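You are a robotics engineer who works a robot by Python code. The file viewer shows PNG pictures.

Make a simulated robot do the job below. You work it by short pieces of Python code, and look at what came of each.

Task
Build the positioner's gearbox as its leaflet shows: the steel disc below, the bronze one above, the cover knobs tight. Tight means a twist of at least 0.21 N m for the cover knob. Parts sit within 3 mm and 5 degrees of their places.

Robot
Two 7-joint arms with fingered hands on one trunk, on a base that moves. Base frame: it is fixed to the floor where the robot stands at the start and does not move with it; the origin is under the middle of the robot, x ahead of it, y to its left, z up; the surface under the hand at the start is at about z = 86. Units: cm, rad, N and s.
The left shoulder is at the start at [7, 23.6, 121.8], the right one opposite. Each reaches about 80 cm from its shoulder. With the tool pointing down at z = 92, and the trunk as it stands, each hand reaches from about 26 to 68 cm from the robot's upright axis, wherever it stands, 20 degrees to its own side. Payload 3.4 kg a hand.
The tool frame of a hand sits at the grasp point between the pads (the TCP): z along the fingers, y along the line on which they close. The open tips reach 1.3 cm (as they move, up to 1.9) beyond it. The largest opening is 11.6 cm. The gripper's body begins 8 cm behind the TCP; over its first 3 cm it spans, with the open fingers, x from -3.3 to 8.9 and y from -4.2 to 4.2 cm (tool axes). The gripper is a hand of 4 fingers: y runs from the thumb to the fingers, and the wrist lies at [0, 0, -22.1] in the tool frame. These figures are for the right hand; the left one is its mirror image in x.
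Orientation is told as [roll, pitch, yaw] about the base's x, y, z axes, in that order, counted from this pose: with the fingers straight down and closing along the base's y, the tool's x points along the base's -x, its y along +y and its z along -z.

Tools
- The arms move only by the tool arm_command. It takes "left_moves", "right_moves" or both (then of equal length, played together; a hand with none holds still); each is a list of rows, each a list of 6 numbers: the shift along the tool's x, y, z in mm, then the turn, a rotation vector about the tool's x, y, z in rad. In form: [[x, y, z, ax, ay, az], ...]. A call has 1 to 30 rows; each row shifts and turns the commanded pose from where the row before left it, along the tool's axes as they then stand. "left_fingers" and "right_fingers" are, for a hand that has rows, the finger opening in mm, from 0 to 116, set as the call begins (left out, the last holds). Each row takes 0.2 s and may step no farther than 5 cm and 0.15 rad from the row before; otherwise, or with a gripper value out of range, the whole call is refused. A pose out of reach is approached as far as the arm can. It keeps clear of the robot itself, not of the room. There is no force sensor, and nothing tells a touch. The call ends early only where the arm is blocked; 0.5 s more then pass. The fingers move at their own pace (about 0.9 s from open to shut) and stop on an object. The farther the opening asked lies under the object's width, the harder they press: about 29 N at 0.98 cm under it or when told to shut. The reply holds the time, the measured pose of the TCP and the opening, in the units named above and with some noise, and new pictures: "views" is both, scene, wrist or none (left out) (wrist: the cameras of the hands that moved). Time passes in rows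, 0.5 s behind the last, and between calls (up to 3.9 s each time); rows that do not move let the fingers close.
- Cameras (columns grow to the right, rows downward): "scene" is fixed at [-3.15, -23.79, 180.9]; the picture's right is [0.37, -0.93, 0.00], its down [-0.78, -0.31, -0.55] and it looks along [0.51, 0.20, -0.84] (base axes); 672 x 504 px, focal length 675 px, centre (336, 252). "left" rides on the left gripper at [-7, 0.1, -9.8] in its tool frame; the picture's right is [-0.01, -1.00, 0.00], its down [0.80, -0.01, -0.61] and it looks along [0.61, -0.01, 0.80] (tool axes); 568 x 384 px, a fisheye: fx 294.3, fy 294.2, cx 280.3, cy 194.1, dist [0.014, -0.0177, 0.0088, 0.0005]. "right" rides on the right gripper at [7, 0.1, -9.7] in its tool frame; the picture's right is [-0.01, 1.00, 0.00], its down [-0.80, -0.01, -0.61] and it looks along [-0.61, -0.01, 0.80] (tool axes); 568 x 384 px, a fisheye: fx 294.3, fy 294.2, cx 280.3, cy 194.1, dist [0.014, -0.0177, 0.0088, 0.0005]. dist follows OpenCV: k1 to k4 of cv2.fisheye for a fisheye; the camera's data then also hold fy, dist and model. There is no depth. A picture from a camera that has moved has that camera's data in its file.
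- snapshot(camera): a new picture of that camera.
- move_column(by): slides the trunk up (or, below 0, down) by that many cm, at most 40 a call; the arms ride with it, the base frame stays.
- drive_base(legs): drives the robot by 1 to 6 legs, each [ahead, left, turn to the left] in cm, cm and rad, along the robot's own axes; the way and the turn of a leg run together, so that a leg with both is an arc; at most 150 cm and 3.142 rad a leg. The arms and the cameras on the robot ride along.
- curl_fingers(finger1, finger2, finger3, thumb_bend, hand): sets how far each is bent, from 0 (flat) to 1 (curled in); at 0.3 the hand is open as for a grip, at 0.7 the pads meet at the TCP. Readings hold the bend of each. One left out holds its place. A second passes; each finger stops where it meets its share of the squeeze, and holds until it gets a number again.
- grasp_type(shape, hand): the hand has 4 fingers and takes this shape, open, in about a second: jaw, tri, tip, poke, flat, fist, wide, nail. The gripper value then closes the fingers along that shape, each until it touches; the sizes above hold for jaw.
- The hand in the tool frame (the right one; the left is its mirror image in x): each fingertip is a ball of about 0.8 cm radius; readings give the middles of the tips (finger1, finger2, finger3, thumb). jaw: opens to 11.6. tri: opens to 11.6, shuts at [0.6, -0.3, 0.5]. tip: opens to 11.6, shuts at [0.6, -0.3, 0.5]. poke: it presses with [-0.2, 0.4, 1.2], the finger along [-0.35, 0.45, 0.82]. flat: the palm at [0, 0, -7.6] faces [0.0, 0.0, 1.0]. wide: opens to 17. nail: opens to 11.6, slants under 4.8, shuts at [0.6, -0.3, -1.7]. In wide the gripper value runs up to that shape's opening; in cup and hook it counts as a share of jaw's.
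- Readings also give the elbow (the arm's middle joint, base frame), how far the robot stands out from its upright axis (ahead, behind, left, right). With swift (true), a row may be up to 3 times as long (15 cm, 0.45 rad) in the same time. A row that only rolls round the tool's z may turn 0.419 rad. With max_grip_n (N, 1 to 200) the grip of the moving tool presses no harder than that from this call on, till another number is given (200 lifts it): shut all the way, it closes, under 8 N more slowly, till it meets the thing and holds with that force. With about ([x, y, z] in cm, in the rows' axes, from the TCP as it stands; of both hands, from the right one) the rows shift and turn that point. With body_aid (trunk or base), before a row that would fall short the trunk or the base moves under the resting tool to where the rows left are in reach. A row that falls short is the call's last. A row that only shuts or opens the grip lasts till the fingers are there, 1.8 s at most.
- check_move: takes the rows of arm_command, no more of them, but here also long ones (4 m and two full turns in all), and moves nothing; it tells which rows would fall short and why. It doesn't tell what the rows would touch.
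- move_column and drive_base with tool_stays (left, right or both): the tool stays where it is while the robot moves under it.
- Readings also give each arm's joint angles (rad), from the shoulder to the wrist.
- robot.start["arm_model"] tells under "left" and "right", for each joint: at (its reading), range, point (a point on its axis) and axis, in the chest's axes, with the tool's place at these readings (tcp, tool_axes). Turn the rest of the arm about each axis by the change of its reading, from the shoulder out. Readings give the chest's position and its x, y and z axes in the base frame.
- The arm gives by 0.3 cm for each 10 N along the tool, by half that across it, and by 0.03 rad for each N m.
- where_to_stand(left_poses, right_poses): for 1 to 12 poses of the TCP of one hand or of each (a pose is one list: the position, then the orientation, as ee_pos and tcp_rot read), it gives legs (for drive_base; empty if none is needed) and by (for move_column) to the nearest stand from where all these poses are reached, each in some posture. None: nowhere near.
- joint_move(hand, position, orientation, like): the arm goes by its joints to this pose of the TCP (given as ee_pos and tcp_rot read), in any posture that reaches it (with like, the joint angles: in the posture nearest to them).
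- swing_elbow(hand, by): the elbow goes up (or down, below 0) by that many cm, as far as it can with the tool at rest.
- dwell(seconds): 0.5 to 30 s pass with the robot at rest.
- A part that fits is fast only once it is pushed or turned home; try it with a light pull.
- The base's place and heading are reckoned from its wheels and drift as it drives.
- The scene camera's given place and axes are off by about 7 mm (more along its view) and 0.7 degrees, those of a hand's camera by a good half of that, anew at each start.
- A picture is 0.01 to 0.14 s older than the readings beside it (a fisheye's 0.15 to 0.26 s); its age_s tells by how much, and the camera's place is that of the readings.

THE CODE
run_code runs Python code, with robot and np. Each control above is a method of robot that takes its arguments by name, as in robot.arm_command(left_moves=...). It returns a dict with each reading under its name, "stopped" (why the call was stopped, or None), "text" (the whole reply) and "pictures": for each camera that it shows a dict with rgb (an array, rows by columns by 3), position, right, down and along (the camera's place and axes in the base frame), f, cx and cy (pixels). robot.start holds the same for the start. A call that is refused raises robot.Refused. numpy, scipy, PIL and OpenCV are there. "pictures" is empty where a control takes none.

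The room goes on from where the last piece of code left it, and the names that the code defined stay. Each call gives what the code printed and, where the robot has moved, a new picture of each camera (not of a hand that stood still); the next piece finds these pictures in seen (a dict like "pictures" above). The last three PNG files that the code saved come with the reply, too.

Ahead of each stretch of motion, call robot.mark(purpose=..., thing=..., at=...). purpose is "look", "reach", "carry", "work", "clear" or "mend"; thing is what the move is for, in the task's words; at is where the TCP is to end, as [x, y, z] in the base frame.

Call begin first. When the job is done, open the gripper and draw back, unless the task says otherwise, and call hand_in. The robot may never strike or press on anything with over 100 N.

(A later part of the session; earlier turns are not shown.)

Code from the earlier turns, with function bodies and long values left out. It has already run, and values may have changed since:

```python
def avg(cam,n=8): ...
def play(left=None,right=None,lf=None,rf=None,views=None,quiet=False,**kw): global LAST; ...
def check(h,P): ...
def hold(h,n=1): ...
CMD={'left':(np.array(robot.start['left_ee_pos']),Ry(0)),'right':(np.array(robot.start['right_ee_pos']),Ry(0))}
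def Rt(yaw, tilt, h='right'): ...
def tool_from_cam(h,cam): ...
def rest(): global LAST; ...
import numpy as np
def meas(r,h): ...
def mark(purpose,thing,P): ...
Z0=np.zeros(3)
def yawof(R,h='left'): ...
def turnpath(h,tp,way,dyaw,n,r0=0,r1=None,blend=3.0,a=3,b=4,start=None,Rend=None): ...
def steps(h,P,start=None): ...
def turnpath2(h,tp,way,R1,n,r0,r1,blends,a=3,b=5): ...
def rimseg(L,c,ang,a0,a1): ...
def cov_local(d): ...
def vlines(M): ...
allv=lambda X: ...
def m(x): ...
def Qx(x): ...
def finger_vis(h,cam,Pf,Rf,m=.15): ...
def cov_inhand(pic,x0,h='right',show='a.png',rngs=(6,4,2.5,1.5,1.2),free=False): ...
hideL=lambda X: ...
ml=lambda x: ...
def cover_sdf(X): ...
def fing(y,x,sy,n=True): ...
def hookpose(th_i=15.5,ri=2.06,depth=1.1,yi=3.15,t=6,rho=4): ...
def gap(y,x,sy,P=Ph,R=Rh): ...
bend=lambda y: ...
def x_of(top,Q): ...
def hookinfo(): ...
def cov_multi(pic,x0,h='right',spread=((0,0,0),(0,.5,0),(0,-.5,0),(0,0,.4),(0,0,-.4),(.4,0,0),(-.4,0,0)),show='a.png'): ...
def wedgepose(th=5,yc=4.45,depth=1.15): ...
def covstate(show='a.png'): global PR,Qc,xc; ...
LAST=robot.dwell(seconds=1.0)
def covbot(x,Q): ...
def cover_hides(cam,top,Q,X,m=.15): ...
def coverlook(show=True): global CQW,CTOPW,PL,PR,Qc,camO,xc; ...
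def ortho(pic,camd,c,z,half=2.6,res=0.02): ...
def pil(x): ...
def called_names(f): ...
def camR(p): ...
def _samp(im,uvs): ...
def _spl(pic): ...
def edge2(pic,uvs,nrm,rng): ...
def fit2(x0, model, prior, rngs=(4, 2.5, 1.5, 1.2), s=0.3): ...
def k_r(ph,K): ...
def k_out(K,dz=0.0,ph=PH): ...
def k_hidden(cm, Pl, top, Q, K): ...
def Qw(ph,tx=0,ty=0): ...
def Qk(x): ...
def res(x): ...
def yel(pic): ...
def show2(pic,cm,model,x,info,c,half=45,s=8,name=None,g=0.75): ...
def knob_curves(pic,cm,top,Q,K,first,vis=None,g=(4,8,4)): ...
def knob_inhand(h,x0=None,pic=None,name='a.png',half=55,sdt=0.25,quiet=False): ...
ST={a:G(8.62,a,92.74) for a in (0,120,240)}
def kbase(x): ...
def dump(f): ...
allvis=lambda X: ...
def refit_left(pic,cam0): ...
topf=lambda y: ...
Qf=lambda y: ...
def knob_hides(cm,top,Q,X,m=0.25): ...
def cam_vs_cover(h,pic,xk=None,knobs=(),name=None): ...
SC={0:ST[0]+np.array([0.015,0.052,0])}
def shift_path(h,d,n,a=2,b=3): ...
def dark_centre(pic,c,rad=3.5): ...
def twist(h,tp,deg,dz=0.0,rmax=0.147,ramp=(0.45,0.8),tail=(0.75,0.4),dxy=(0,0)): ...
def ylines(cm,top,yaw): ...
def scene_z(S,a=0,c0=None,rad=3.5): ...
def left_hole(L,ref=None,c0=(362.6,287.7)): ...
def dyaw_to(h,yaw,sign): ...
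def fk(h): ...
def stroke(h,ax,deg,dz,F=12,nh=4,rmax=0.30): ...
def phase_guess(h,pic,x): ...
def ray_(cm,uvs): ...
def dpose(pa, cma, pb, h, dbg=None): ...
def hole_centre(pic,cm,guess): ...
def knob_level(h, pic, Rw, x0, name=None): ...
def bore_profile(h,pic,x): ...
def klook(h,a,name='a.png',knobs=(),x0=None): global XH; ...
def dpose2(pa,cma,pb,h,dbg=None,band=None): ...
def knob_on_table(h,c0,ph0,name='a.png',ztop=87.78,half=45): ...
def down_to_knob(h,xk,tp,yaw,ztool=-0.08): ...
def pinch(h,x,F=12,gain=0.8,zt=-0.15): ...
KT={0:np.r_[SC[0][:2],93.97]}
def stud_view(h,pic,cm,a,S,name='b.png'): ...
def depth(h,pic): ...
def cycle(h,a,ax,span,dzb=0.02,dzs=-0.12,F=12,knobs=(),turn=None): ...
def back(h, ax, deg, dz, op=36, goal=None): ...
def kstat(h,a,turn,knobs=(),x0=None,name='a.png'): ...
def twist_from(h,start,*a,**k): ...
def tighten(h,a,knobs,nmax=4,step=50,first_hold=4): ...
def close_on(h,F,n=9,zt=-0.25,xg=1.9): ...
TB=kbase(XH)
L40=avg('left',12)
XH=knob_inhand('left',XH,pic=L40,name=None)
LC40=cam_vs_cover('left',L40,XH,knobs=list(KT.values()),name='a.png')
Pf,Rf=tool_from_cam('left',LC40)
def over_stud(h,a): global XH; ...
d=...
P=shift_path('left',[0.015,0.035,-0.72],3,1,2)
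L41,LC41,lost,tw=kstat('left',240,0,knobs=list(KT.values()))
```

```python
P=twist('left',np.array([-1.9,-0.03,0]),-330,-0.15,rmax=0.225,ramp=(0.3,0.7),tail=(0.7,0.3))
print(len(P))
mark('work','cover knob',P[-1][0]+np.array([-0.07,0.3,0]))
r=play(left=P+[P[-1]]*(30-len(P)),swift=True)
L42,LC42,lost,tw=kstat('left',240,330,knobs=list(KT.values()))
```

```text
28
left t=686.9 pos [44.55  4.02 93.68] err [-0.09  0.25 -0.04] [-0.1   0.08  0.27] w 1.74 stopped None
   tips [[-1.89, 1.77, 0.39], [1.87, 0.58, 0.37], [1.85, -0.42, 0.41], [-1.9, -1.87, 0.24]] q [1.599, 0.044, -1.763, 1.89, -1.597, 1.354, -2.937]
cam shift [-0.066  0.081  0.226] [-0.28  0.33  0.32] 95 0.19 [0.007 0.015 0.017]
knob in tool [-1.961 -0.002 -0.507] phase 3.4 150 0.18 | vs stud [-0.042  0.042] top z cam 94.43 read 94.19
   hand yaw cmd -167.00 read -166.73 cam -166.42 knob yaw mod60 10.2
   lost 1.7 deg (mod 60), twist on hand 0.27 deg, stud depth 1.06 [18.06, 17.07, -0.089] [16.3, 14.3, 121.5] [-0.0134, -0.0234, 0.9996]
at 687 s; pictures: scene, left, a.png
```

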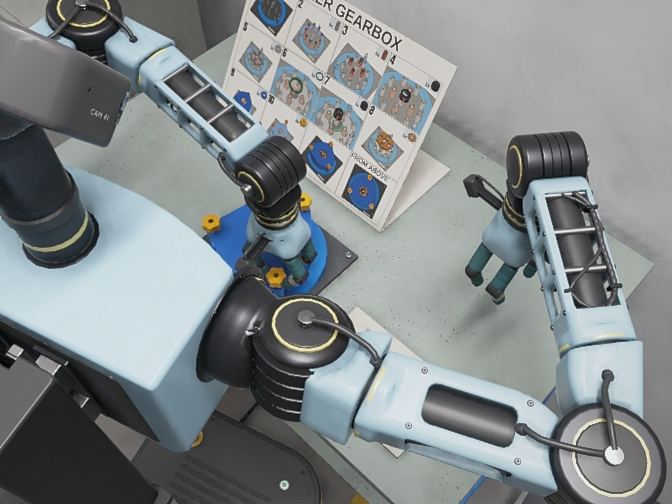

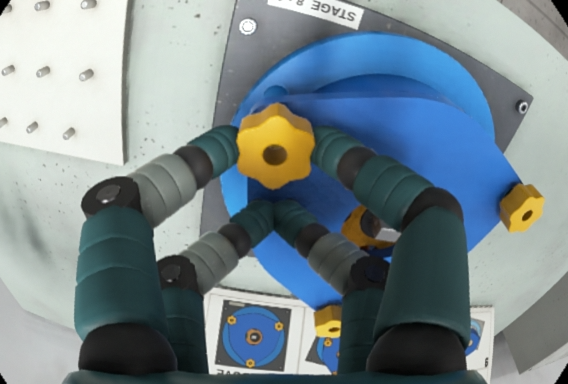

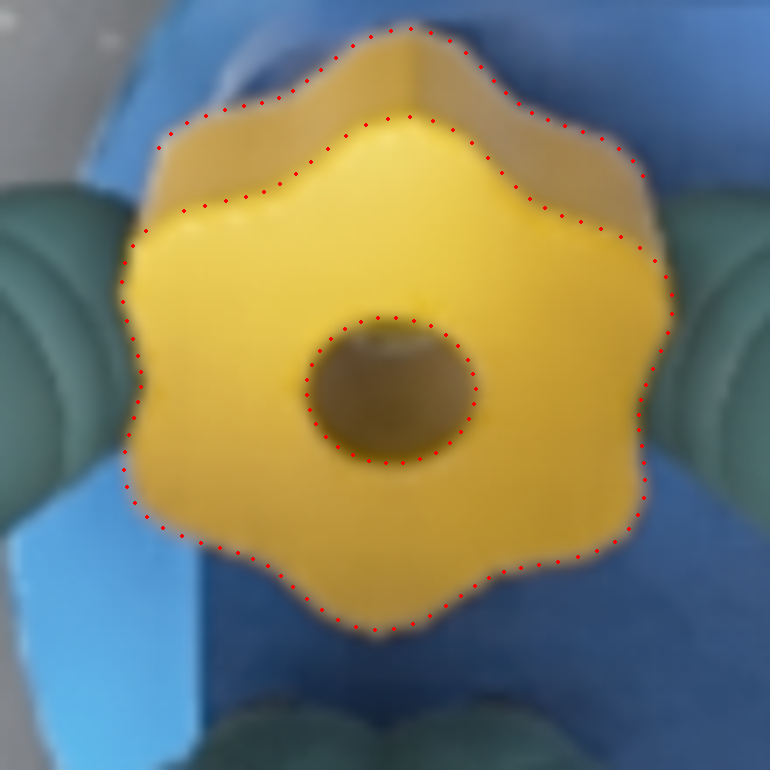

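```python
TOT=328
def cycle2(h,a,span,turn,F=12):
    global TOT
    sx=1 if h=='right' else -1; kn=list(KT.values())
    back(h,XH,span,float(np.clip(-0.27-XH[2],-0.1,0.3)),op=36)
    kstat(h,a,0,knobs=kn,x0=[1.9*sx,0,-0.27,0,0,0],name=None)
    if abs(abs(XH[0])-1.9)>0.3 or abs(XH[1])>0.3: print('off centre'); return False
    play(**{h:close_on(h,F,n=4,zt=-0.27),fk(h):0},max_grip_n=F)
    P=twist(h,np.array([1.9*sx,0,0]),-turn,-0.11*turn/330,rmax=0.225,ramp=(0.3,0.7),tail=(0.7,0.3))
    play(**{h:(P+[P[-1]]*2)[:30]},swift=True)
    pic,cm,lost,tw=kstat(h,a,turn,knobs=kn,x0=[1.9*sx,0,-0.27,0,0,0]); TOT+=turn-lost
    print('   total turned',round(TOT))
    return abs(lost-5)<12 and tw<0.6 and abs(abs(XH[0])-1.9)<0.25
for i in range(3):
    if not cycle2('left',240,330,330): break
```

```text
left t=692.3 pos [44.13  3.14 93.75] err [-0.05  0.24 -0.21] [ 0.24  0.02 -0.16] w 3.55 stopped None
   tips [[-1.9, 2.55, 0.6], [1.89, 2.62, 0.36], [1.86, -2.59, 0.49], [-1.89, -2.57, 0.44]] q [1.485, 0.021, -1.682, 1.866, -1.682, 1.464, 2.824]
cam shift [-0.11  -0.002  0.167] [ 0.02  0.08 -0.11] 88 0.11 [0.006 0.01  0.01 ]
knob in tool [-1.936 -0.051 -0.466] phase 32.9 154 0.19 | vs stud [-0.03   0.036] top z cam 94.39 read 94.22
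   hand yaw cmd 163.00 read 162.84 cam 162.73 knob yaw mod60 9.8
   lost -0.4 deg (mod 60), twist on hand -0.16 deg, stud depth 1.09 [18.07, 17.07, -0.089] [16.5, 14.19, 121.42] [-0.0126, -0.024, 0.9996]
left t=693.7 pos [44.13  3.12 93.84] err [-0.05  0.22 -0.26] [ 0.24  0.02 -0.27] w 1.86 stopped None
   tips [[-1.91, 2.08, 0.52], [1.89, 1.07, 0.5], [1.91, -0.9, 0.53], [-1.92, -2.07, 0.5]] q [1.487, 0.023, -1.681, 1.868, -1.681, 1.466, 2.82]
left t=701.1 pos [44.54  4.12 93.76] err [-0.05  0.34 -0.23] [-0.08 -0.1   0.44] w 1.46 stopped None
   tips [[-1.9, 1.72, 0.52], [1.91, 0.53, 0.42], [1.98, -0.44, 0.42], [-1.85, -1.96, 0.44]] q [1.6, 0.045, -1.759, 1.901, -1.604, 1.358, -2.925]
cam shift [-0.04  -0.016  0.211] [-0.27  0.18 -0.09] 94 0.15 [0.007 0.016 0.017]
knob in tool [-1.972  0.011 -0.342] phase 24.4 146 0.18 | vs stud [-0.05  0.04] top z cam 94.31 read 94.10
   hand yaw cmd -167.00 read -166.56 cam -166.65 knob yaw mod60 48.9
   lost 9.1 deg (mod 60), twist on hand 0.44 deg, stud depth 1.17 [18.07, 17.07, -0.089] [16.57, 14.28, 121.42] [-0.0122, -0.0243, 0.9996]
   total turned 649
left t=707.3 pos [44.11  3.19 94.04] err [ 0.01  0.29 -0.02] [ 0.18 -0.15  0.07] w 3.57 stopped None
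   tips [[-1.87, 2.77, 0.43], [1.89, 2.66, 0.45], [1.88, -2.6, 0.52], [-1.81, -2.59, 0.52]] q [1.501, 0.021, -1.688, 1.871, -1.67, 1.456, 2.829]
cam shift [-0.142 -0.015  0.109] [ 0.07  0.25 -0.19] 95 0.19 [0.007 0.011 0.011]
knob in tool [-1.885 -0.057 -0.137] phase 53.8 152 0.15 | vs stud [-0.044  0.043] top z cam 94.29 read 94.18
   hand yaw cmd 163.00 read 163.07 cam 162.88 knob yaw mod60 49.1
   lost 0.2 deg (mod 60), twist on hand 0.07 deg, stud depth 0.72 [18.06, 17.07, -0.089] [16.49, 14.34, 121.31] [-0.0127, -0.024, 0.9996]
left t=709.1 pos [44.03  3.2  93.88] err [-0.07  0.3  -0.09] [ 0.18 -0.15  0.07] w 1.58 stopped None
   tips [[-1.9, 1.94, 0.45], [1.9, 0.52, 0.58], [1.92, -0.55, 0.38], [-1.95, -2.12, 0.55]] q [1.499, 0.021, -1.691, 1.869, -1.674, 1.454, 2.827]
left t=715.9 pos [44.6   4.1  93.84] err [ 0.09  0.31 -0.02] [-0.14 -0.15  0.04] w 1.49 stopped None
   tips [[-1.83, 1.94, 0.39], [1.87, 0.54, 0.4], [1.89, -0.56, 0.41], [-1.77, -1.91, 0.41]] q [1.602, 0.044, -1.763, 1.899, -1.604, 1.353, -2.934]
cam shift [-0.151 -0.013  0.056] [-0.27  0.18 -0.11] 97 0.1 [0.007 0.014 0.016]
knob in tool [-1.921 -0.003 -0.29 ] phase 46.0 151 0.15 | vs stud [-0.037  0.041] top z cam 94.18 read 94.12
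   hand yaw cmd -167.00 read -166.96 cam -167.07 knob yaw mod60 27.0
   lost 7.8 deg (mod 60), twist on hand 0.04 deg, stud depth 1.08 [18.06, 17.07, -0.089] [16.45, 14.34, 121.3] [-0.013, -0.024, 0.9996]
   total turned 971
left t=722.3 pos [44.01  3.18 93.84] err [-0.07  0.28 -0.04] [ 0.01 -0.16 -0.04] w 3.65 stopped None
   tips [[-1.88, 2.54, 0.51], [1.83, 2.61, 0.48], [1.93, -2.54, 0.48], [-1.81, -2.6, 0.41]] q [1.504, 0.021, -1.693, 1.869, -1.669, 1.447, 2.829]
cam shift [-0.006  0.011  0.159] [0.08 0.28 0.03] 91 0.12 [0.007 0.011 0.01 ]
knob in tool [-1.898 -0.029 -0.166] phase 15.9 151 0.18 | vs stud [-0.038  0.044] top z cam 94.17 read 94.00
   hand yaw cmd 163.00 read 162.96 cam 162.99 knob yaw mod60 27.1
   lost 0.1 deg (mod 60), twist on hand -0.04 deg, stud depth 1.18 [18.06, 17.07, -0.089] [16.49, 14.34, 121.31] [-0.0127, -0.024, 0.9996]
left t=724.1 pos [44.06  3.23 93.6 ] err [-0.02  0.33 -0.2 ] [ 0.01 -0.16 -0.04] w 1.57 stopped None
   tips [[-1.87, 2.01, 0.5], [1.97, 0.39, 0.44], [1.89, -0.73, 0.29], [-1.7, -2.02, 0.35]] q [1.503, 0.023, -1.696, 1.871, -1.67, 1.445, 2.829]
left t=730.3 pos [44.52  4.09 93.54] err [ 0.03  0.3  -0.15] [0.02 0.11 0.21] w 1.52 stopped None
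   tips [[-1.98, 1.86, 0.31], [1.97, 0.39, 0.44], [1.89, -0.73, 0.29], [-1.9, -1.68, 0.3]] q [1.604, 0.044, -1.768, 1.901, -1.602, 1.349, -2.929]
cam shift [-0.042  0.016  0.243] [-0.32  0.04  0.24] 95 0.18 [0.007 0.014 0.016]
knob in tool [-1.954 -0.001 -0.306] phase 2.7 142 0.15 | vs stud [-0.043  0.047] top z cam 94.09 read 93.85
   hand yaw cmd -167.00 read -166.79 cam -166.55 knob yaw mod60 10.7
   lost 13.7 deg (mod 60), twist on hand 0.21 deg, stud depth 0.74 [18.06, 17.07, -0.089] [16.61, 14.26, 121.39] [-0.0119, -0.0248, 0.9996]
   total turned 1287
at 730 s; pictures: scene, a.png
```

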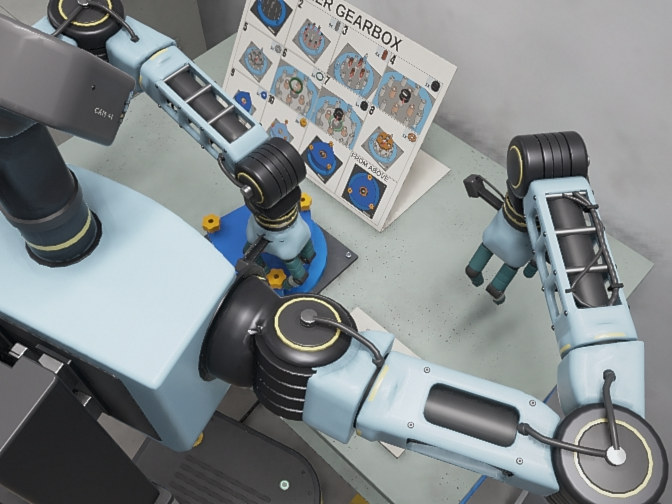

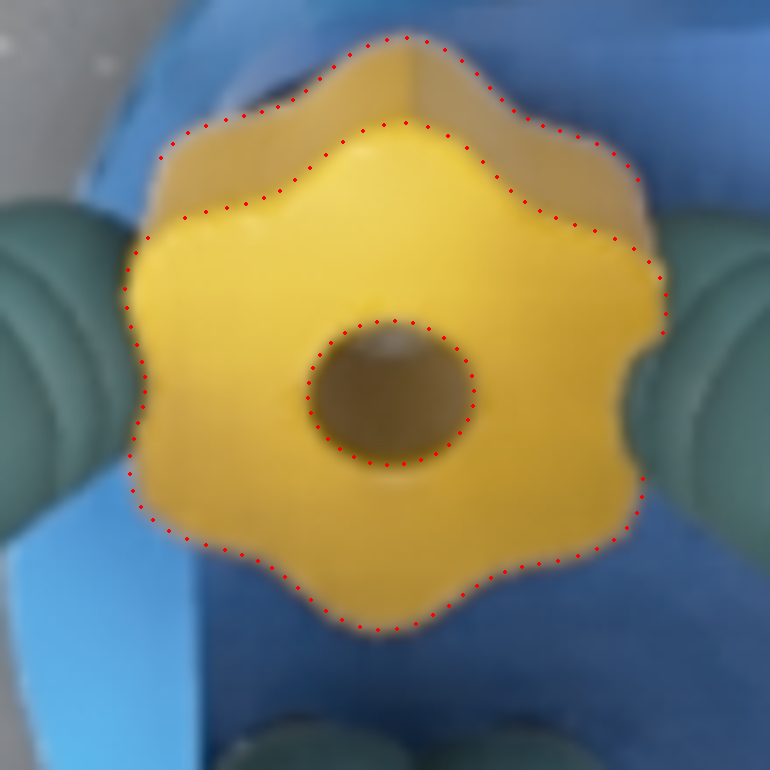

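```python
kn=list(KT.values())
back('left',XH,330,0.0,op=36)
kstat('left',240,0,knobs=kn,x0=[-1.9,0,-0.27,0,0,0],name=None)
assert abs(XH[0]+1.9)<0.3 and abs(XH[1])<0.3
P=close_on('left',200,n=8,zt=-0.27,xg=1.88)
P=P+twist_from('left',P[-1],np.array([-1.88,0,0]),-130,-0.04)
r=play(left=P+[P[-1]]*3,lf=0,max_grip_n=200)
pic,cm,lost,tw=kstat('left',240,130,knobs=kn,x0=[-1.9,0,-0.27,0,0,0]); TOT+=130-lost; print(TOT)
for i in range(5):
    if abs(lost)>8 or tw>0.4 or abs(XH[0]+1.88)>0.2: break
    P=twist('left',np.array([-1.88,0,0]),-30,-0.01,rmax=0.12,ramp=(0.5,),tail=(0.5,))
    r=play(left=P+[P[-1]]*2)
    pic,cm,lost,tw=kstat('left',240,30,knobs=kn); TOT+=30-lost; print(TOT)
```

```text
left t=735.8 pos [44.04  3.27 93.72] err [0.01 0.36 0.03] [-0.07 -0.09  0.02] w 3.67 stopped None
   tips [[-1.87, 2.65, 0.56], [1.88, 2.54, 0.54], [1.88, -2.62, 0.34], [-1.8, -2.63, 0.47]] q [1.499, 0.024, -1.693, 1.874, -1.676, 1.447, 2.831]
cam shift [-0.023 -0.013  0.217] [ 0.04  0.25 -0.05] 91 0.12 [0.007 0.01  0.01 ]
knob in tool [-1.86   0.042 -0.119] phase 32.9 153 0.21 | vs stud [-0.039  0.033] top z cam 94.06 read 93.84
   hand yaw cmd 163.00 read 163.02 cam 162.96 knob yaw mod60 10.1
   lost -0.7 deg (mod 60), twist on hand 0.02 deg, stud depth 1.08 [18.07, 17.07, -0.089] [16.35, 14.18, 121.42] [-0.0127, -0.0239, 0.9996]
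left t=741.6 pos [40.86  4.12 93.47] err [ 0.14  0.34 -0.06] [-0.04  0.23 -0.22] w 1.59 stopped None
   tips [[-1.96, 1.82, 0.48], [1.93, 0.29, 0.44], [1.94, -0.61, 0.38], [-1.89, -1.91, 0.29]] q [1.557, 0.005, -1.744, 1.974, -1.649, 1.389, 0.674]
cam shift [-0.111  0.03   0.257] [-0.19 -0.1  -0.07] 44 0.18 [0.013 0.017 0.014]
knob in tool [-1.866 -0.002 -0.24 ] phase 37.9 142 0.23 | vs stud [-0.004  0.088] top z cam 93.96 read 93.70
   hand yaw cmd 33.00 read 32.78 cam 32.71 knob yaw mod60 54.8
   lost -5.3 deg (mod 60), twist on hand -0.22 deg, stud depth 1.05 [18.07, 17.07, -0.089] [16.48, 14.26, 121.49] [-0.0116, -0.024, 0.9996]
1422.6439539821595
left t=743.8 pos [40.98  5.07 93.56] err [0.17 0.32 0.04] [0.22 0.1  0.05] w 1.58 stopped None
   tips [[-1.96, 1.82, 0.48], [1.93, 0.29, 0.44], [1.94, -0.61, 0.38], [-1.81, -1.78, 0.32]] q [1.574, 0.037, -1.754, 2.014, -1.648, 1.379, 0.162]
cam shift [-0.112  0.014  0.18 ] [-0.35 -0.1  -0.06] 47 0.1 [0.012 0.018 0.015]
knob in tool [-1.842 -0.002 -0.243] phase 40.0 145 0.18 | vs stud [0.006 0.074] top z cam 93.98 read 93.80
   hand yaw cmd 3.00 read 3.05 cam 2.99 knob yaw mod60 23.0
   lost -1.7 deg (mod 60), twist on hand 0.05 deg, stud depth 1.08 [18.07, 17.07, -0.089] [16.58, 14.13, 121.49] [-0.0107, -0.0252, 0.9996]
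1454.3803135490466
left t=745.5 pos [41.53  5.84 93.63] err [0.17 0.29 0.12] [ 0.12 -0.05  0.14] w 1.6 stopped None
   tips [[-1.96, 1.82, 0.48], [1.93, 0.29, 0.44], [1.94, -0.61, 0.38], [-1.81, -1.78, 0.32]] q [1.587, 0.072, -1.765, 2.037, -1.644, 1.363, -0.374]
cam shift [-0.148  0.005  0.092] [-0.52 -0.15  0.2 ] 56 0.16 [0.013 0.017 0.021]
knob in tool [-1.87  -0.007 -0.276] phase 39.2 144 0.27 | vs stud [-0.006  0.042] top z cam 94.01 read 93.90
   hand yaw cmd -27.00 read -26.86 cam -26.67 knob yaw mod60 54.2
   lost 1.1 deg (mod 60), twist on hand 0.14 deg, stud depth 1.10 [18.06, 17.07, -0.089] [16.55, 14.1, 121.49] [-0.0109, -0.0254, 0.9996]
1483.2424640728273
left t=747.2 pos [42.26  6.2  93.49] err [ 0.02  0.24 -0.01] [ 0.12 -0.04  0.52] w 1.6 stopped None
   tips [[-1.96, 1.82, 0.48], [1.93, 0.29, 0.44], [1.94, -0.61, 0.38], [-1.92, -1.91, 0.42]] q [1.599, 0.094, -1.773, 2.033, -1.635, 1.356, -0.92]
cam shift [-0.055  0.104  0.295] [-0.16  0.2   0.15] 58 0.16 [0.018 0.018 0.025]
knob in tool [-1.957 -0.008 -0.332] phase 34.4 141 0.27 | vs stud [-0.026  0.004] top z cam 94.12 read 93.82
   hand yaw cmd -57.00 read -56.48 cam -56.33 knob yaw mod60 29.3
   lost 5.1 deg (mod 60), twist on hand 0.52 deg, stud depth 1.07 [18.06, 17.07, -0.089] [16.76, 14.23, 121.25] [-0.0116, -0.025, 0.9996]
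1508.1097783283744
at 747 s; pictures: scene, left, a.png
```

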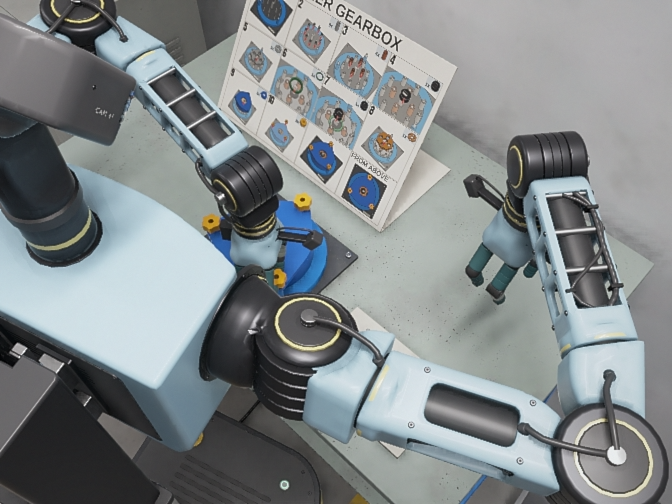

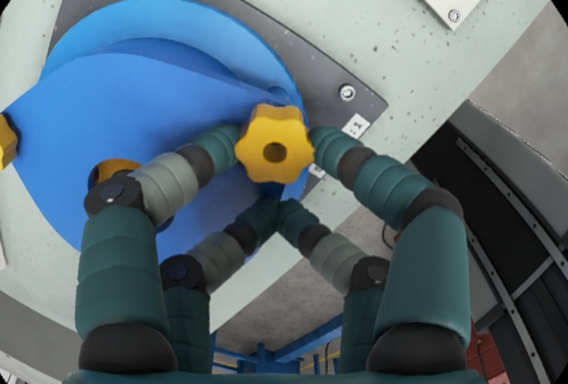

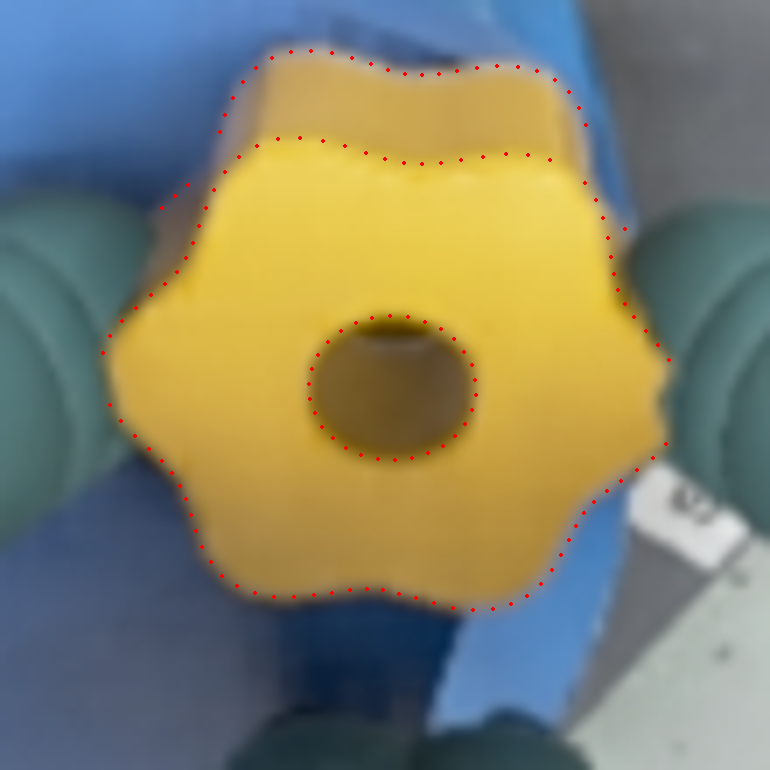

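```python
for i in range(8):
    d=np.array([XH[0]+1.87,0,0])*0.6
    if abs(d[0])<0.04: d*=0
    dw=CMD['left'][1]@d
    P=twist('left',np.array([-1.87,0.0,0]),-10,0,rmax=0.09,ramp=(),tail=(),dxy=dw[:2])
    r=play(left=P+[P[-1]]*3)
    L50,LC50,lost,tw=kstat('left',240,10,knobs=kn); TOT+=10-lost; print(round(TOT))
    if (tw>0.8 and lost>7) or abs(XH[0]+1.87)>0.3: break
```

```text
left t=748.3 pos [42.78  6.74 93.45] err [ 0.2   0.8  -0.05] [0.06 0.06 0.14] w 1.46 stopped None
   tips [[-1.96, 1.82, 0.48], [1.93, 0.29, 0.44], [1.94, -0.61, 0.38], [-1.86, -1.81, 0.34]] q [1.599, 0.098, -1.775, 2.018, -1.63, 1.354, -1.117]
cam shift [-0.203 -0.062  0.283] [-0.31  0.06 -0.09] 73 0.17 [0.015 0.012 0.018]
knob in tool [-2.285 -0.006 -0.344] phase 23.2 145 0.18 | vs stud [-0.016  0.013] top z cam 94.09 read 93.79
   hand yaw cmd -67.00 read -66.86 cam -66.95 knob yaw mod60 29.8
   lost 10.5 deg (mod 60), twist on hand 0.14 deg, stud depth 1.25 [18.07, 17.08, -0.089] [16.29, 14.54, 121.51] [-0.0131, -0.0214, 0.9997]
1508
at 748 s; pictures: scene, left, a.png
```

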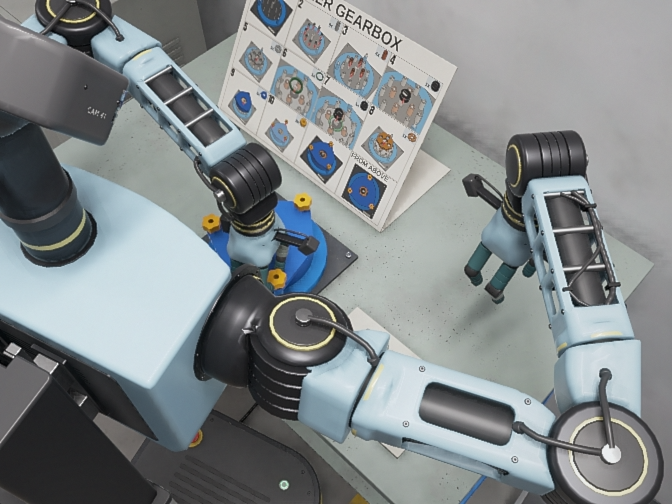

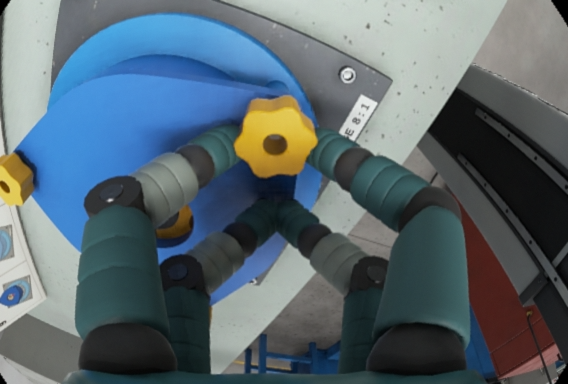

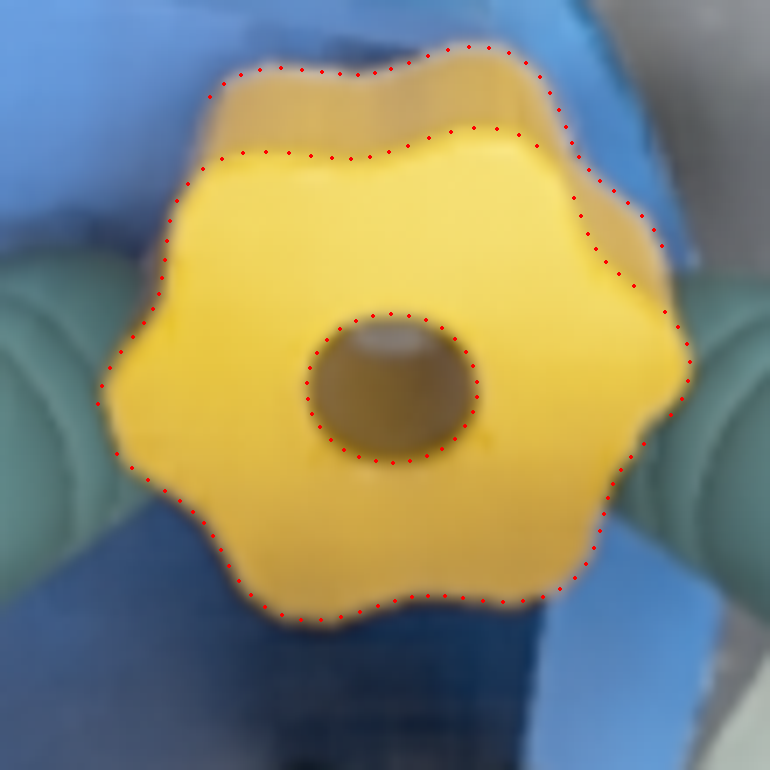

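```python
P=hold('left',1)+twist('left',np.array([-1.88,0,0]),-19,0.03,rmax=0.12,ramp=(0.5,),tail=(0.5,))
r=play(left=P+[P[-1]]*2,lf=36)
pic,cm,lost,tw=kstat('left',240,0,knobs=kn,x0=[-1.9,0,-0.27,0,0,0],name=None)
r=play(left=close_on('left',200,n=9,zt=-0.27,xg=1.87),lf=0,max_grip_n=200)
pic,cm,lost,tw=kstat('left',240,0,knobs=kn,x0=[-1.88,0,-0.27,0,0,0],name=None)
for i in range(3):
    d=np.array([XH[0]+1.87,0,0])*0.6
    if abs(d[0])<0.04: d*=0
    dw=CMD['left'][1]@d
    P=twist('left',np.array([-1.87,0.0,0]),-10,0,rmax=0.09,ramp=(),tail=(),dxy=dw[:2])
    r=play(left=P+[P[-1]]*3)
    L50,LC50,lost,tw=kstat('left',240,10,knobs=kn); TOT+=10-lost; print(round(TOT))
    if (tw>0.8 and lost>7) or abs(XH[0]+1.87)>0.3: break
```

```text
left t=750.5 pos [43.23  6.27 93.64] err [0.04 0.43 0.11] [-0.04 -0.11  0.12] w 3.63 stopped None
   tips [[-1.85, 2.61, 0.48], [1.88, 2.64, 0.52], [1.9, -2.59, 0.38], [-1.91, -2.63, 0.51]] q [1.604, 0.101, -1.773, 2.009, -1.625, 1.349, -1.464]
cam shift [-0.171 -0.015  0.174] [-0.34  0.28 -0.24] 87 0.21 [0.014 0.01  0.018]
knob in tool [-1.921  0.126 -0.271] phase 3.9 150 0.16 | vs stud [-0.036  0.023] top z cam 94.10 read 93.91
   hand yaw cmd -86.00 read -85.88 cam -86.12 knob yaw mod60 30.0
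   lost 0.1 deg (mod 60), twist on hand 0.12 deg, stud depth 0.77 [18.07, 17.07, -0.089] [16.27, 14.18, 121.31] [-0.0129, -0.0236, 0.9996]
left t=753.4 pos [43.25  6.15 93.59] err [-0.03  0.34  0.06] [ 0.02 -0.13  0.24] w 1.44 stopped None
   tips [[-1.93, 1.75, 0.44], [1.95, 0.32, 0.45], [1.98, -0.64, 0.37], [-1.86, -1.78, 0.28]] q [1.604, 0.099, -1.775, 2.004, -1.627, 1.349, -1.466]
cam shift [-0.132  0.111  0.215] [-0.44  0.2  -0.33] 73 0.21 [0.024 0.02  0.023]
knob in tool [-1.943  0.049 -0.282] phase 3.9 149 0.19 | vs stud [-0.058  0.033] top z cam 94.10 read 93.87
   hand yaw cmd -86.00 read -85.76 cam -86.10 knob yaw mod60 30.0
   lost 0.0 deg (mod 60), twist on hand 0.24 deg, stud depth 1.19 [18.06, 17.07, -0.089] [16.26, 14.18, 121.3] [-0.013, -0.0236, 0.9996]
left t=754.5 pos [43.58  6.06 93.61] err [0.02 0.42 0.08] [ 0.2  -0.11  0.38] w 1.44 stopped None
   tips [[-1.93, 1.75, 0.44], [1.95, 0.32, 0.45], [1.98, -0.64, 0.37], [-2.01, -1.86, 0.39]] q [1.604, 0.096, -1.773, 1.984, -1.616, 1.353, -1.651]
cam shift [-0.126  0.11   0.244] [-0.33  0.53 -0.31] 59 0.19 [0.027 0.024 0.027]
knob in tool [-1.978  0.031 -0.246] phase 56.5 149 0.19 | vs stud [-0.063  0.042] top z cam 94.11 read 93.85
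   hand yaw cmd -96.00 read -95.62 cam -95.93 knob yaw mod60 27.5
   lost 7.5 deg (mod 60), twist on hand 0.38 deg, stud depth 1.20 [18.06, 17.07, -0.089] [16.32, 14.39, 121.38] [-0.0132, -0.0231, 0.9996]
1510
left t=756.1 pos [43.94  5.83 93.58] err [0.14 0.43 0.05] [0.04 0.04 0.7 ] w 1.47 stopped None
   tips [[-1.93, 1.75, 0.44], [1.95, 0.32, 0.45], [1.98, -0.64, 0.37], [-2.01, -1.86, 0.39]] q [1.602, 0.093, -1.773, 1.969, -1.613, 1.349, -1.834]
cam shift [-0.186  0.1    0.274] [-0.19  0.6  -0.17] 65 0.2 [0.021 0.021 0.028]
knob in tool [-1.959  0.009 -0.262] phase 54.9 148 0.18 | vs stud [-0.046  0.004] top z cam 94.13 read 93.84
   hand yaw cmd -106.00 read -105.30 cam -105.47 knob yaw mod60 19.6
   lost 2.1 deg (mod 60), twist on hand 0.70 deg, stud depth 1.19 [18.06, 17.07, -0.089] [16.26, 14.31, 121.44] [-0.0136, -0.0224, 0.9997]
1518
left t=757.7 pos [44.08  5.66 93.6 ] err [0.07 0.52 0.07] [0.13 0.2  0.73] w 1.48 stopped None
   tips [[-1.93, 1.75, 0.44], [1.95, 0.32, 0.45], [1.98, -0.64, 0.37], [-2.01, -1.86, 0.39]] q [1.602, 0.087, -1.773, 1.955, -1.609, 1.349, -2.018]
cam shift [-0.194  0.057  0.12 ] [-0.29 -0.34 -1.03] 55 0.13 [0.023 0.022 0.028]
knob in tool [-1.897 -0.021 -0.255] phase 51.7 148 0.2 | vs stud [-0.161  0.107] top z cam 93.97 read 93.86
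   hand yaw cmd -116.00 read -115.27 cam -116.30 knob yaw mod60 12.0
   lost 2.4 deg (mod 60), twist on hand 0.73 deg, stud depth 1.13 [18.06, 17.07, -0.089] [16.3, 14.28, 121.44] [-0.0133, -0.0227, 0.9997]
1526
at 758 s; pictures: scene, left, a.png
```

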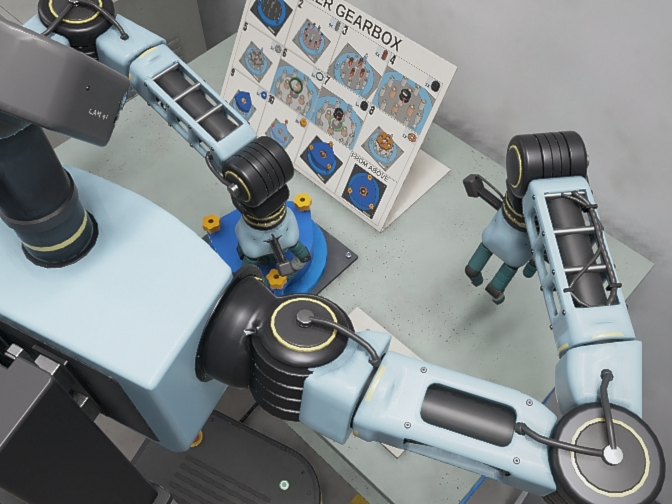

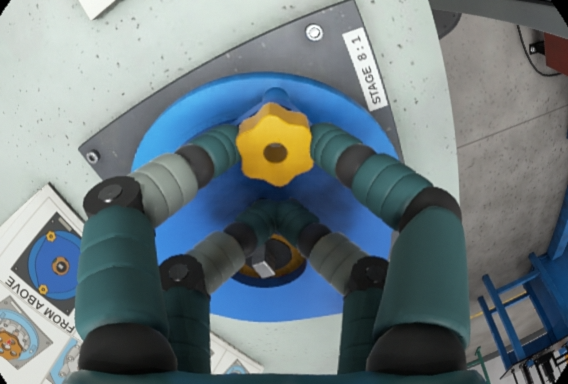

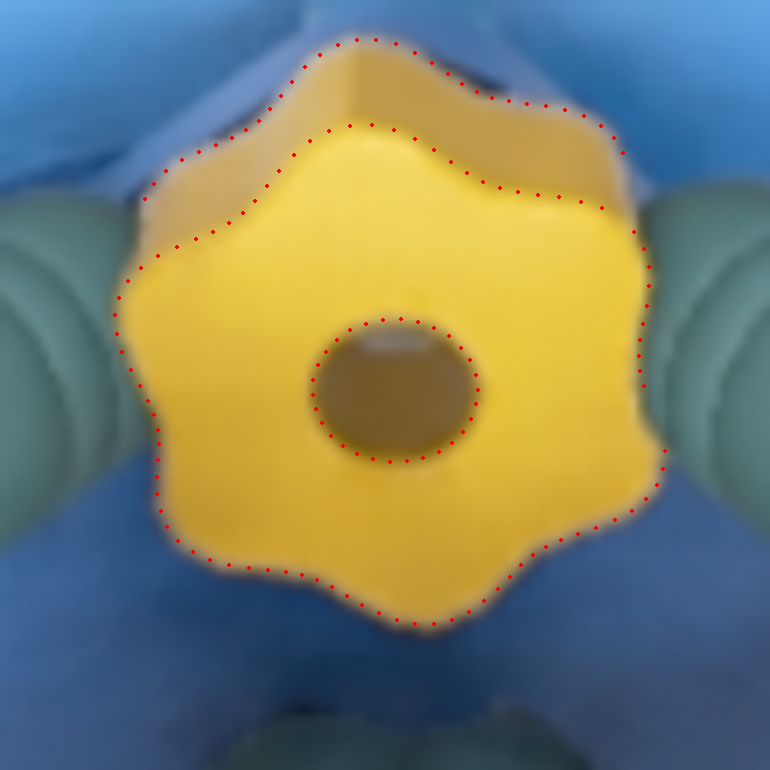

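```python
for i in range(4):
    P=twist('left',np.array([-1.88,0.0,0]),-10,0,rmax=0.09,ramp=(),tail=())
    r=play(left=P+[P[-1]]*3)
    L50,LC50,lost,tw=kstat('left',240,10,knobs=kn); TOT+=10-lost; print(round(TOT))
    if (tw>0.8 and lost>6) or tw>1.05 or abs(XH[0]+1.88)>0.25 or XH[5]%(np.pi/3)<np.radians(38): break
```

```text
left t=759.3 pos [43.94  5.08 93.54] err [-0.26  0.21  0.01] [-0.06  0.1   0.02] w 1.45 stopped None
   tips [[-1.91, 1.7, 0.45], [1.95, 0.32, 0.45], [1.98, -0.64, 0.37], [-1.88, -1.81, 0.4]] q [1.602, 0.075, -1.772, 1.944, -1.607, 1.346, -2.204]
cam shift [-0.262  0.122  0.206] [-0.09 -0.23 -1.3 ] 56 0.11 [0.017 0.021 0.028]
knob in tool [-1.449 -0.051 -0.244] phase 41.7 135 0.21 | vs stud [-0.198  0.141] top z cam 93.99 read 93.79
   hand yaw cmd -126.00 read -125.98 cam -127.29 knob yaw mod60 11.0
   lost 8.9 deg (mod 60), twist on hand 0.02 deg, stud depth 1.44 [18.05, 17.06, -0.089] [16.09, 14.23, 121.49] [-0.0148, -0.0246, 0.9996]
1527
at 759 s; pictures: scene, left, a.png
```

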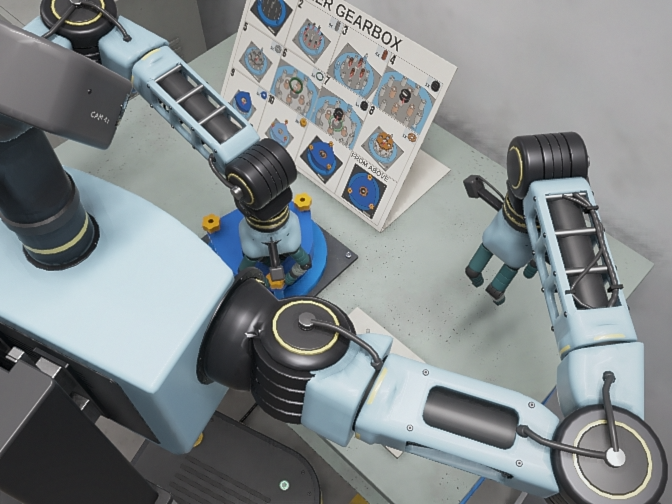

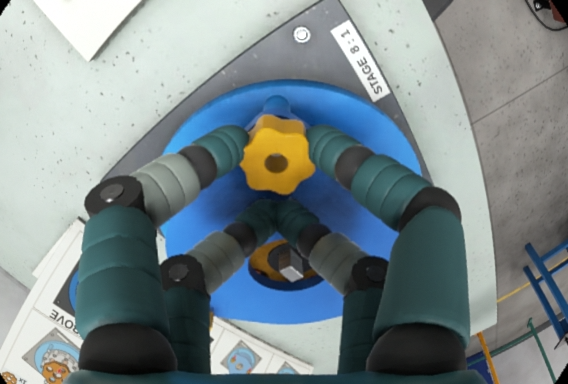

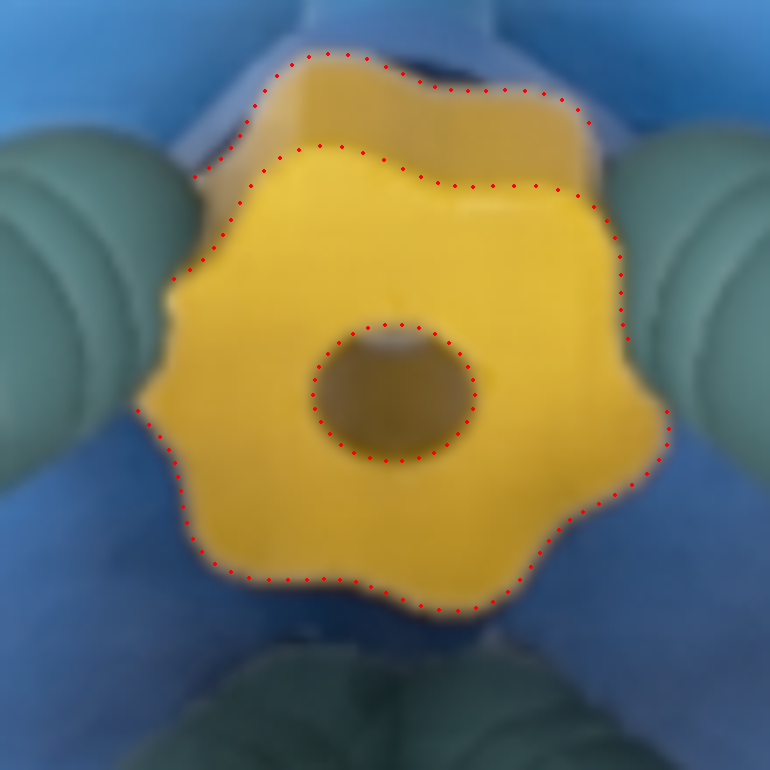

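```python
P=hold('left',1)+twist('left',np.array([-1.88,0,0]),21,0.0,rmax=0.12,ramp=(0.5,),tail=(0.5,))
r=play(left=P+[P[-1]]*2,lf=36)
pic,cm,lost,tw=kstat('left',240,0,knobs=kn,x0=[-1.9,0,-0.27,0,0,0],name=None)
r=play(left=close_on('left',200,n=9,zt=-0.27,xg=1.96),lf=0,max_grip_n=200)
pic,cm,lost,tw0=kstat('left',240,0,knobs=kn,x0=[-1.95,0,-0.27,0,0,0],name=None)
ky=lambda: (yawof(meas(LAST,'left')[1],'left')-np.degrees(XH[5]))%60
print('knob yaw by readings %.1f'%ky())
for i in range(3):
    d=np.array([XH[0]+1.96,0,0])*0.6
    if abs(d[0])<0.03: d*=0
    dw=CMD['left'][1]@d
    P=twist('left',np.array([-1.96,0.0,0]),-8,0,rmax=0.075,ramp=(),tail=(),dxy=dw[:2])
    r=play(left=P+[P[-1]]*3)
    L50,LC50,lost,tw=kstat('left',240,8,knobs=kn); print('knob yaw by readings %.1f'%ky())
    if tw>0.8 or abs(XH[0]+1.96)>0.2 or 0.3<XH[5]%(np.pi/3)<np.radians(49): break
```

```text
left t=762.0 pos [43.78  5.83 93.61] err [0.04 0.45 0.08] [-0.02  0.16 -0.07] w 3.73 stopped None
   tips [[-1.84, 2.71, 0.31], [1.93, 2.58, 0.5], [1.91, -2.57, 0.5], [-1.9, -2.68, 0.33]] q [1.602, 0.094, -1.77, 1.976, -1.614, 1.349, -1.826]
cam shift [-0.112  0.001  0.322] [-0.23  0.19 -0.61] 71 0.2 [0.014 0.014 0.016]
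knob in tool [-1.831 -0.018 -0.156] phase 2.3 150 0.19 | vs stud [-0.081  0.028] top z cam 94.10 read 93.77
   hand yaw cmd -105.00 read -105.07 cam -105.68 knob yaw mod60 12.0
   lost 1.0 deg (mod 60), twist on hand -0.07 deg, stud depth 1.15 [18.06, 17.06, -0.089] [16.38, 14.26, 121.34] [-0.0128, -0.0238, 0.9996]
left t=764.1 pos [43.9   5.86 93.69] err [0.1  0.4  0.24] [-0.09  0.07 -0.07] w 1.38 stopped None
   tips [[-1.82, 1.78, 0.48], [1.84, 0.51, 0.4], [1.91, -0.58, 0.35], [-1.87, -1.84, 0.39]] q [1.602, 0.096, -1.773, 1.976, -1.618, 1.347, -1.826]
cam shift [-0.173  0.011  0.158] [-0.17  0.69 -0.1 ] 64 0.26 [0.02  0.021 0.027]
knob in tool [-1.898 -0.001 -0.282] phase 2.4 151 0.18 | vs stud [-0.034 -0.005] top z cam 94.15 read 93.98
   hand yaw cmd -105.00 read -105.07 cam -105.17 knob yaw mod60 12.4
   lost 0.4 deg (mod 60), twist on hand -0.07 deg, stud depth 1.15 [18.06, 17.07, -0.089] [16.37, 14.3, 121.33] [-0.0129, -0.0235, 0.9996]
knob yaw by readings 12.5
left t=765.2 pos [44.12  5.73 93.51] err [0.09 0.42 0.06] [ 0.16 -0.24  0.42] w 1.39 stopped None
   tips [[-1.82, 1.78, 0.48], [1.84, 0.51, 0.4], [1.91, -0.58, 0.35], [-2.01, -1.81, 0.38]] q [1.604, 0.087, -1.775, 1.962, -1.616, 1.349, -1.963]
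cam shift [-0.177 -0.046  0.206] [ 0.07 -0.06 -0.01] 60 0.11 [0.017 0.016 0.018]
knob in tool [-1.942 -0.019 -0.265] phase 55.5 152 0.16 | vs stud [-0.051 -0.052] top z cam 93.97 read 93.76
   hand yaw cmd -113.00 read -112.58 cam -112.59 knob yaw mod60 11.9
   lost 7.5 deg (mod 60), twist on hand 0.42 deg, stud depth 1.19 [18.06, 17.07, -0.089] [16.23, 14.37, 121.43] [-0.0135, -0.0228, 0.9996]
knob yaw by readings 11.9
left t=766.8 pos [44.21  5.42 93.64] err [-0.    0.32  0.19] [0.06 0.11 0.75] w 1.44 stopped None
   tips [[-1.93, 1.7, 0.48], [1.84, 0.51, 0.4], [1.91, -0.58, 0.35], [-2.16, -1.93, 0.47]] q [1.602, 0.087, -1.773, 1.95, -1.613, 1.346, -2.108]
cam shift [-0.128  0.181  0.08 ] [-0.22 -0.08 -1.03] 56 0.19 [0.023 0.031 0.026]
knob in tool [-1.97  -0.066 -0.285] phase 50.0 152 0.18 | vs stud [-0.152  0.114] top z cam 94.01 read 93.93
   hand yaw cmd -121.00 read -120.25 cam -121.29 knob yaw mod60 8.7
   lost 4.8 deg (mod 60), twist on hand 0.75 deg, stud depth 1.20 [18.06, 17.07, -0.089] [16.2, 14.36, 121.43] [-0.0137, -0.0229, 0.9996]
knob yaw by readings 9.8
left t=768.4 pos [43.93  5.07 93.52] err [-0.42  0.2   0.07] [-0.19  0.23  0.15] w 1.44 stopped None
   tips [[-1.89, 1.69, 0.45], [1.84, 0.51, 0.4], [1.91, -0.58, 0.35], [-1.79, -1.79, 0.5]] q [1.599, 0.079, -1.772, 1.939, -1.609, 1.342, -2.262]
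cam shift [-0.181  0.109  0.21 ] [-0.69 -0.12 -1.23] 60 0.15 [0.016 0.019 0.026]
knob in tool [-1.481 -0.061 -0.315] phase 44.2 145 0.23 | vs stud [-0.191  0.18 ] top z cam 94.06 read 93.84
   hand yaw cmd -129.00 read -128.85 cam -130.08 knob yaw mod60 5.7
   lost 5.0 deg (mod 60), twist on hand 0.15 deg, stud depth 0.78 [18.05, 17.06, -0.089] [16.0, 14.14, 121.32] [-0.0156, -0.0244, 0.9996]
knob yaw by readings 7.0
at 768 s; pictures: scene, a.png
```

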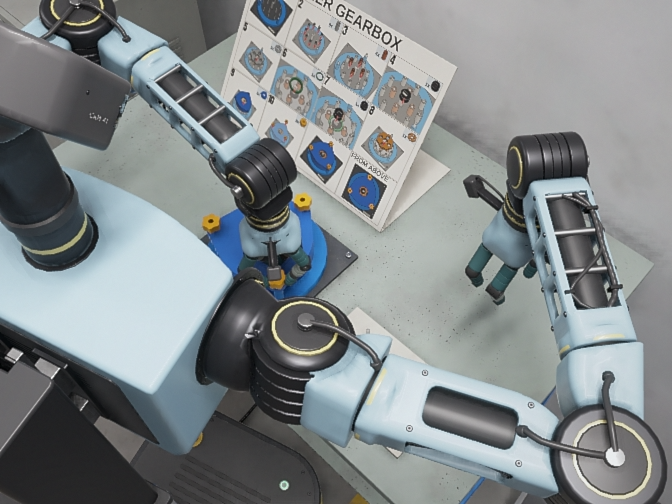

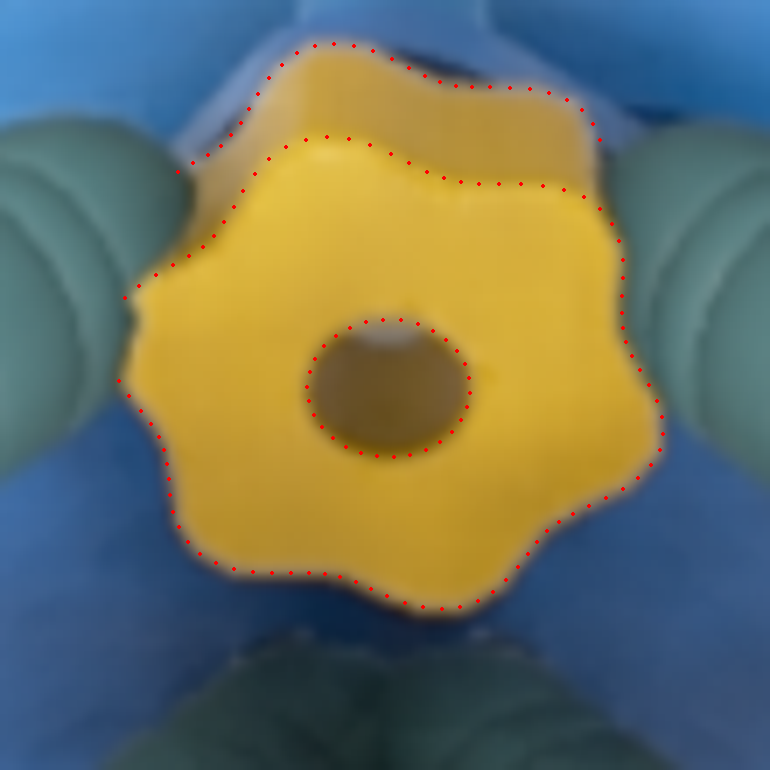

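```python
mark('clear','cover knob',meas(LAST,'left')[0])
r=play(left=hold('left',2),lf=50)
L60,LC60,lost,tw=kstat('left',240,0,knobs=kn,x0=[-1.9,0,-0.27,0,0,0]); print('knob yaw by readings %.1f'%ky())
pl,Rl=CMD['left']
endL=np.array([50.0,38.0,104.0])
PL_=turnpath('left',Z0,[pl+np.array([0,0,8.0]),endL+np.array([-2,-10,-0.5]),endL],np.radians(0.01),17,0,17,3.5,4,5)
print([np.round(p,1) for p,R in PL_],steps('left',PL_)); print(check('left',PL_))
```

```text
left t=769.7 pos [44.51  5.18 93.55] err [0.16 0.32 0.1 ] [-0.21  0.02  0.09] w 5.06 stopped None
   tips [[-1.89, 3.37, 0.54], [1.79, 3.35, 0.41], [1.86, -3.3, 0.5], [-1.81, -3.46, 0.43]] q [1.602, 0.084, -1.772, 1.943, -1.611, 1.344, -2.262]
cam shift [-0.185  0.058  0.24 ] [-0.58  0.08  0.11] 76 0.11 [0.01  0.013 0.019]
knob in tool [-1.968 -0.101 -0.278] phase 43.9 151 0.14 | vs stud [-0.046  0.016] top z cam 94.08 read 93.83
   hand yaw cmd -129.00 read -128.91 cam -128.80 knob yaw mod60 7.3
   lost 1.6 deg (mod 60), twist on hand 0.09 deg, stud depth 1.19 [18.07, 17.07, -0.089] [16.31, 14.37, 121.39] [-0.0128, -0.0235, 0.9996]
knob yaw by readings 7.2
[array([44.4,  4.9, 93.9]), array([44.4,  4.9, 95.1]), array([44.4,  4.9, 97.1]), array([44.4,  5.2, 99.9]), array([ 44.8,   7.7, 101.7]), array([ 45.3,  10.9, 102. ]), array([ 45.8,  14.1, 102.3]), array([ 46.3,  17.3, 102.6]), array([ 46.8,  20.5, 102.8]), array([ 47.3,  23.7, 103.1]), array([ 47.8,  26.9, 103.4]), array([ 48.4,  30.1, 103.6]), array([ 49. ,  32.9, 103.7]), array([ 49.4,  35.1, 103.9]), array([ 49.7,  36.7, 103.9]), array([ 49.9,  37.7, 104. ]), array([ 50.,  38., 104.])] (np.float64(3.242108392069095), np.float64(1.1635528346679048e-05))
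every row is in reach
left fingertips at the last pose, as now bent (base frame): [[49.8, 35.1, 103.6], [53.1, 36.9, 103.7], [50.0, 42.7, 103.6], [46.7, 41.0, 103.7]]
at 770 s; pictures: scene, left, a.png
```

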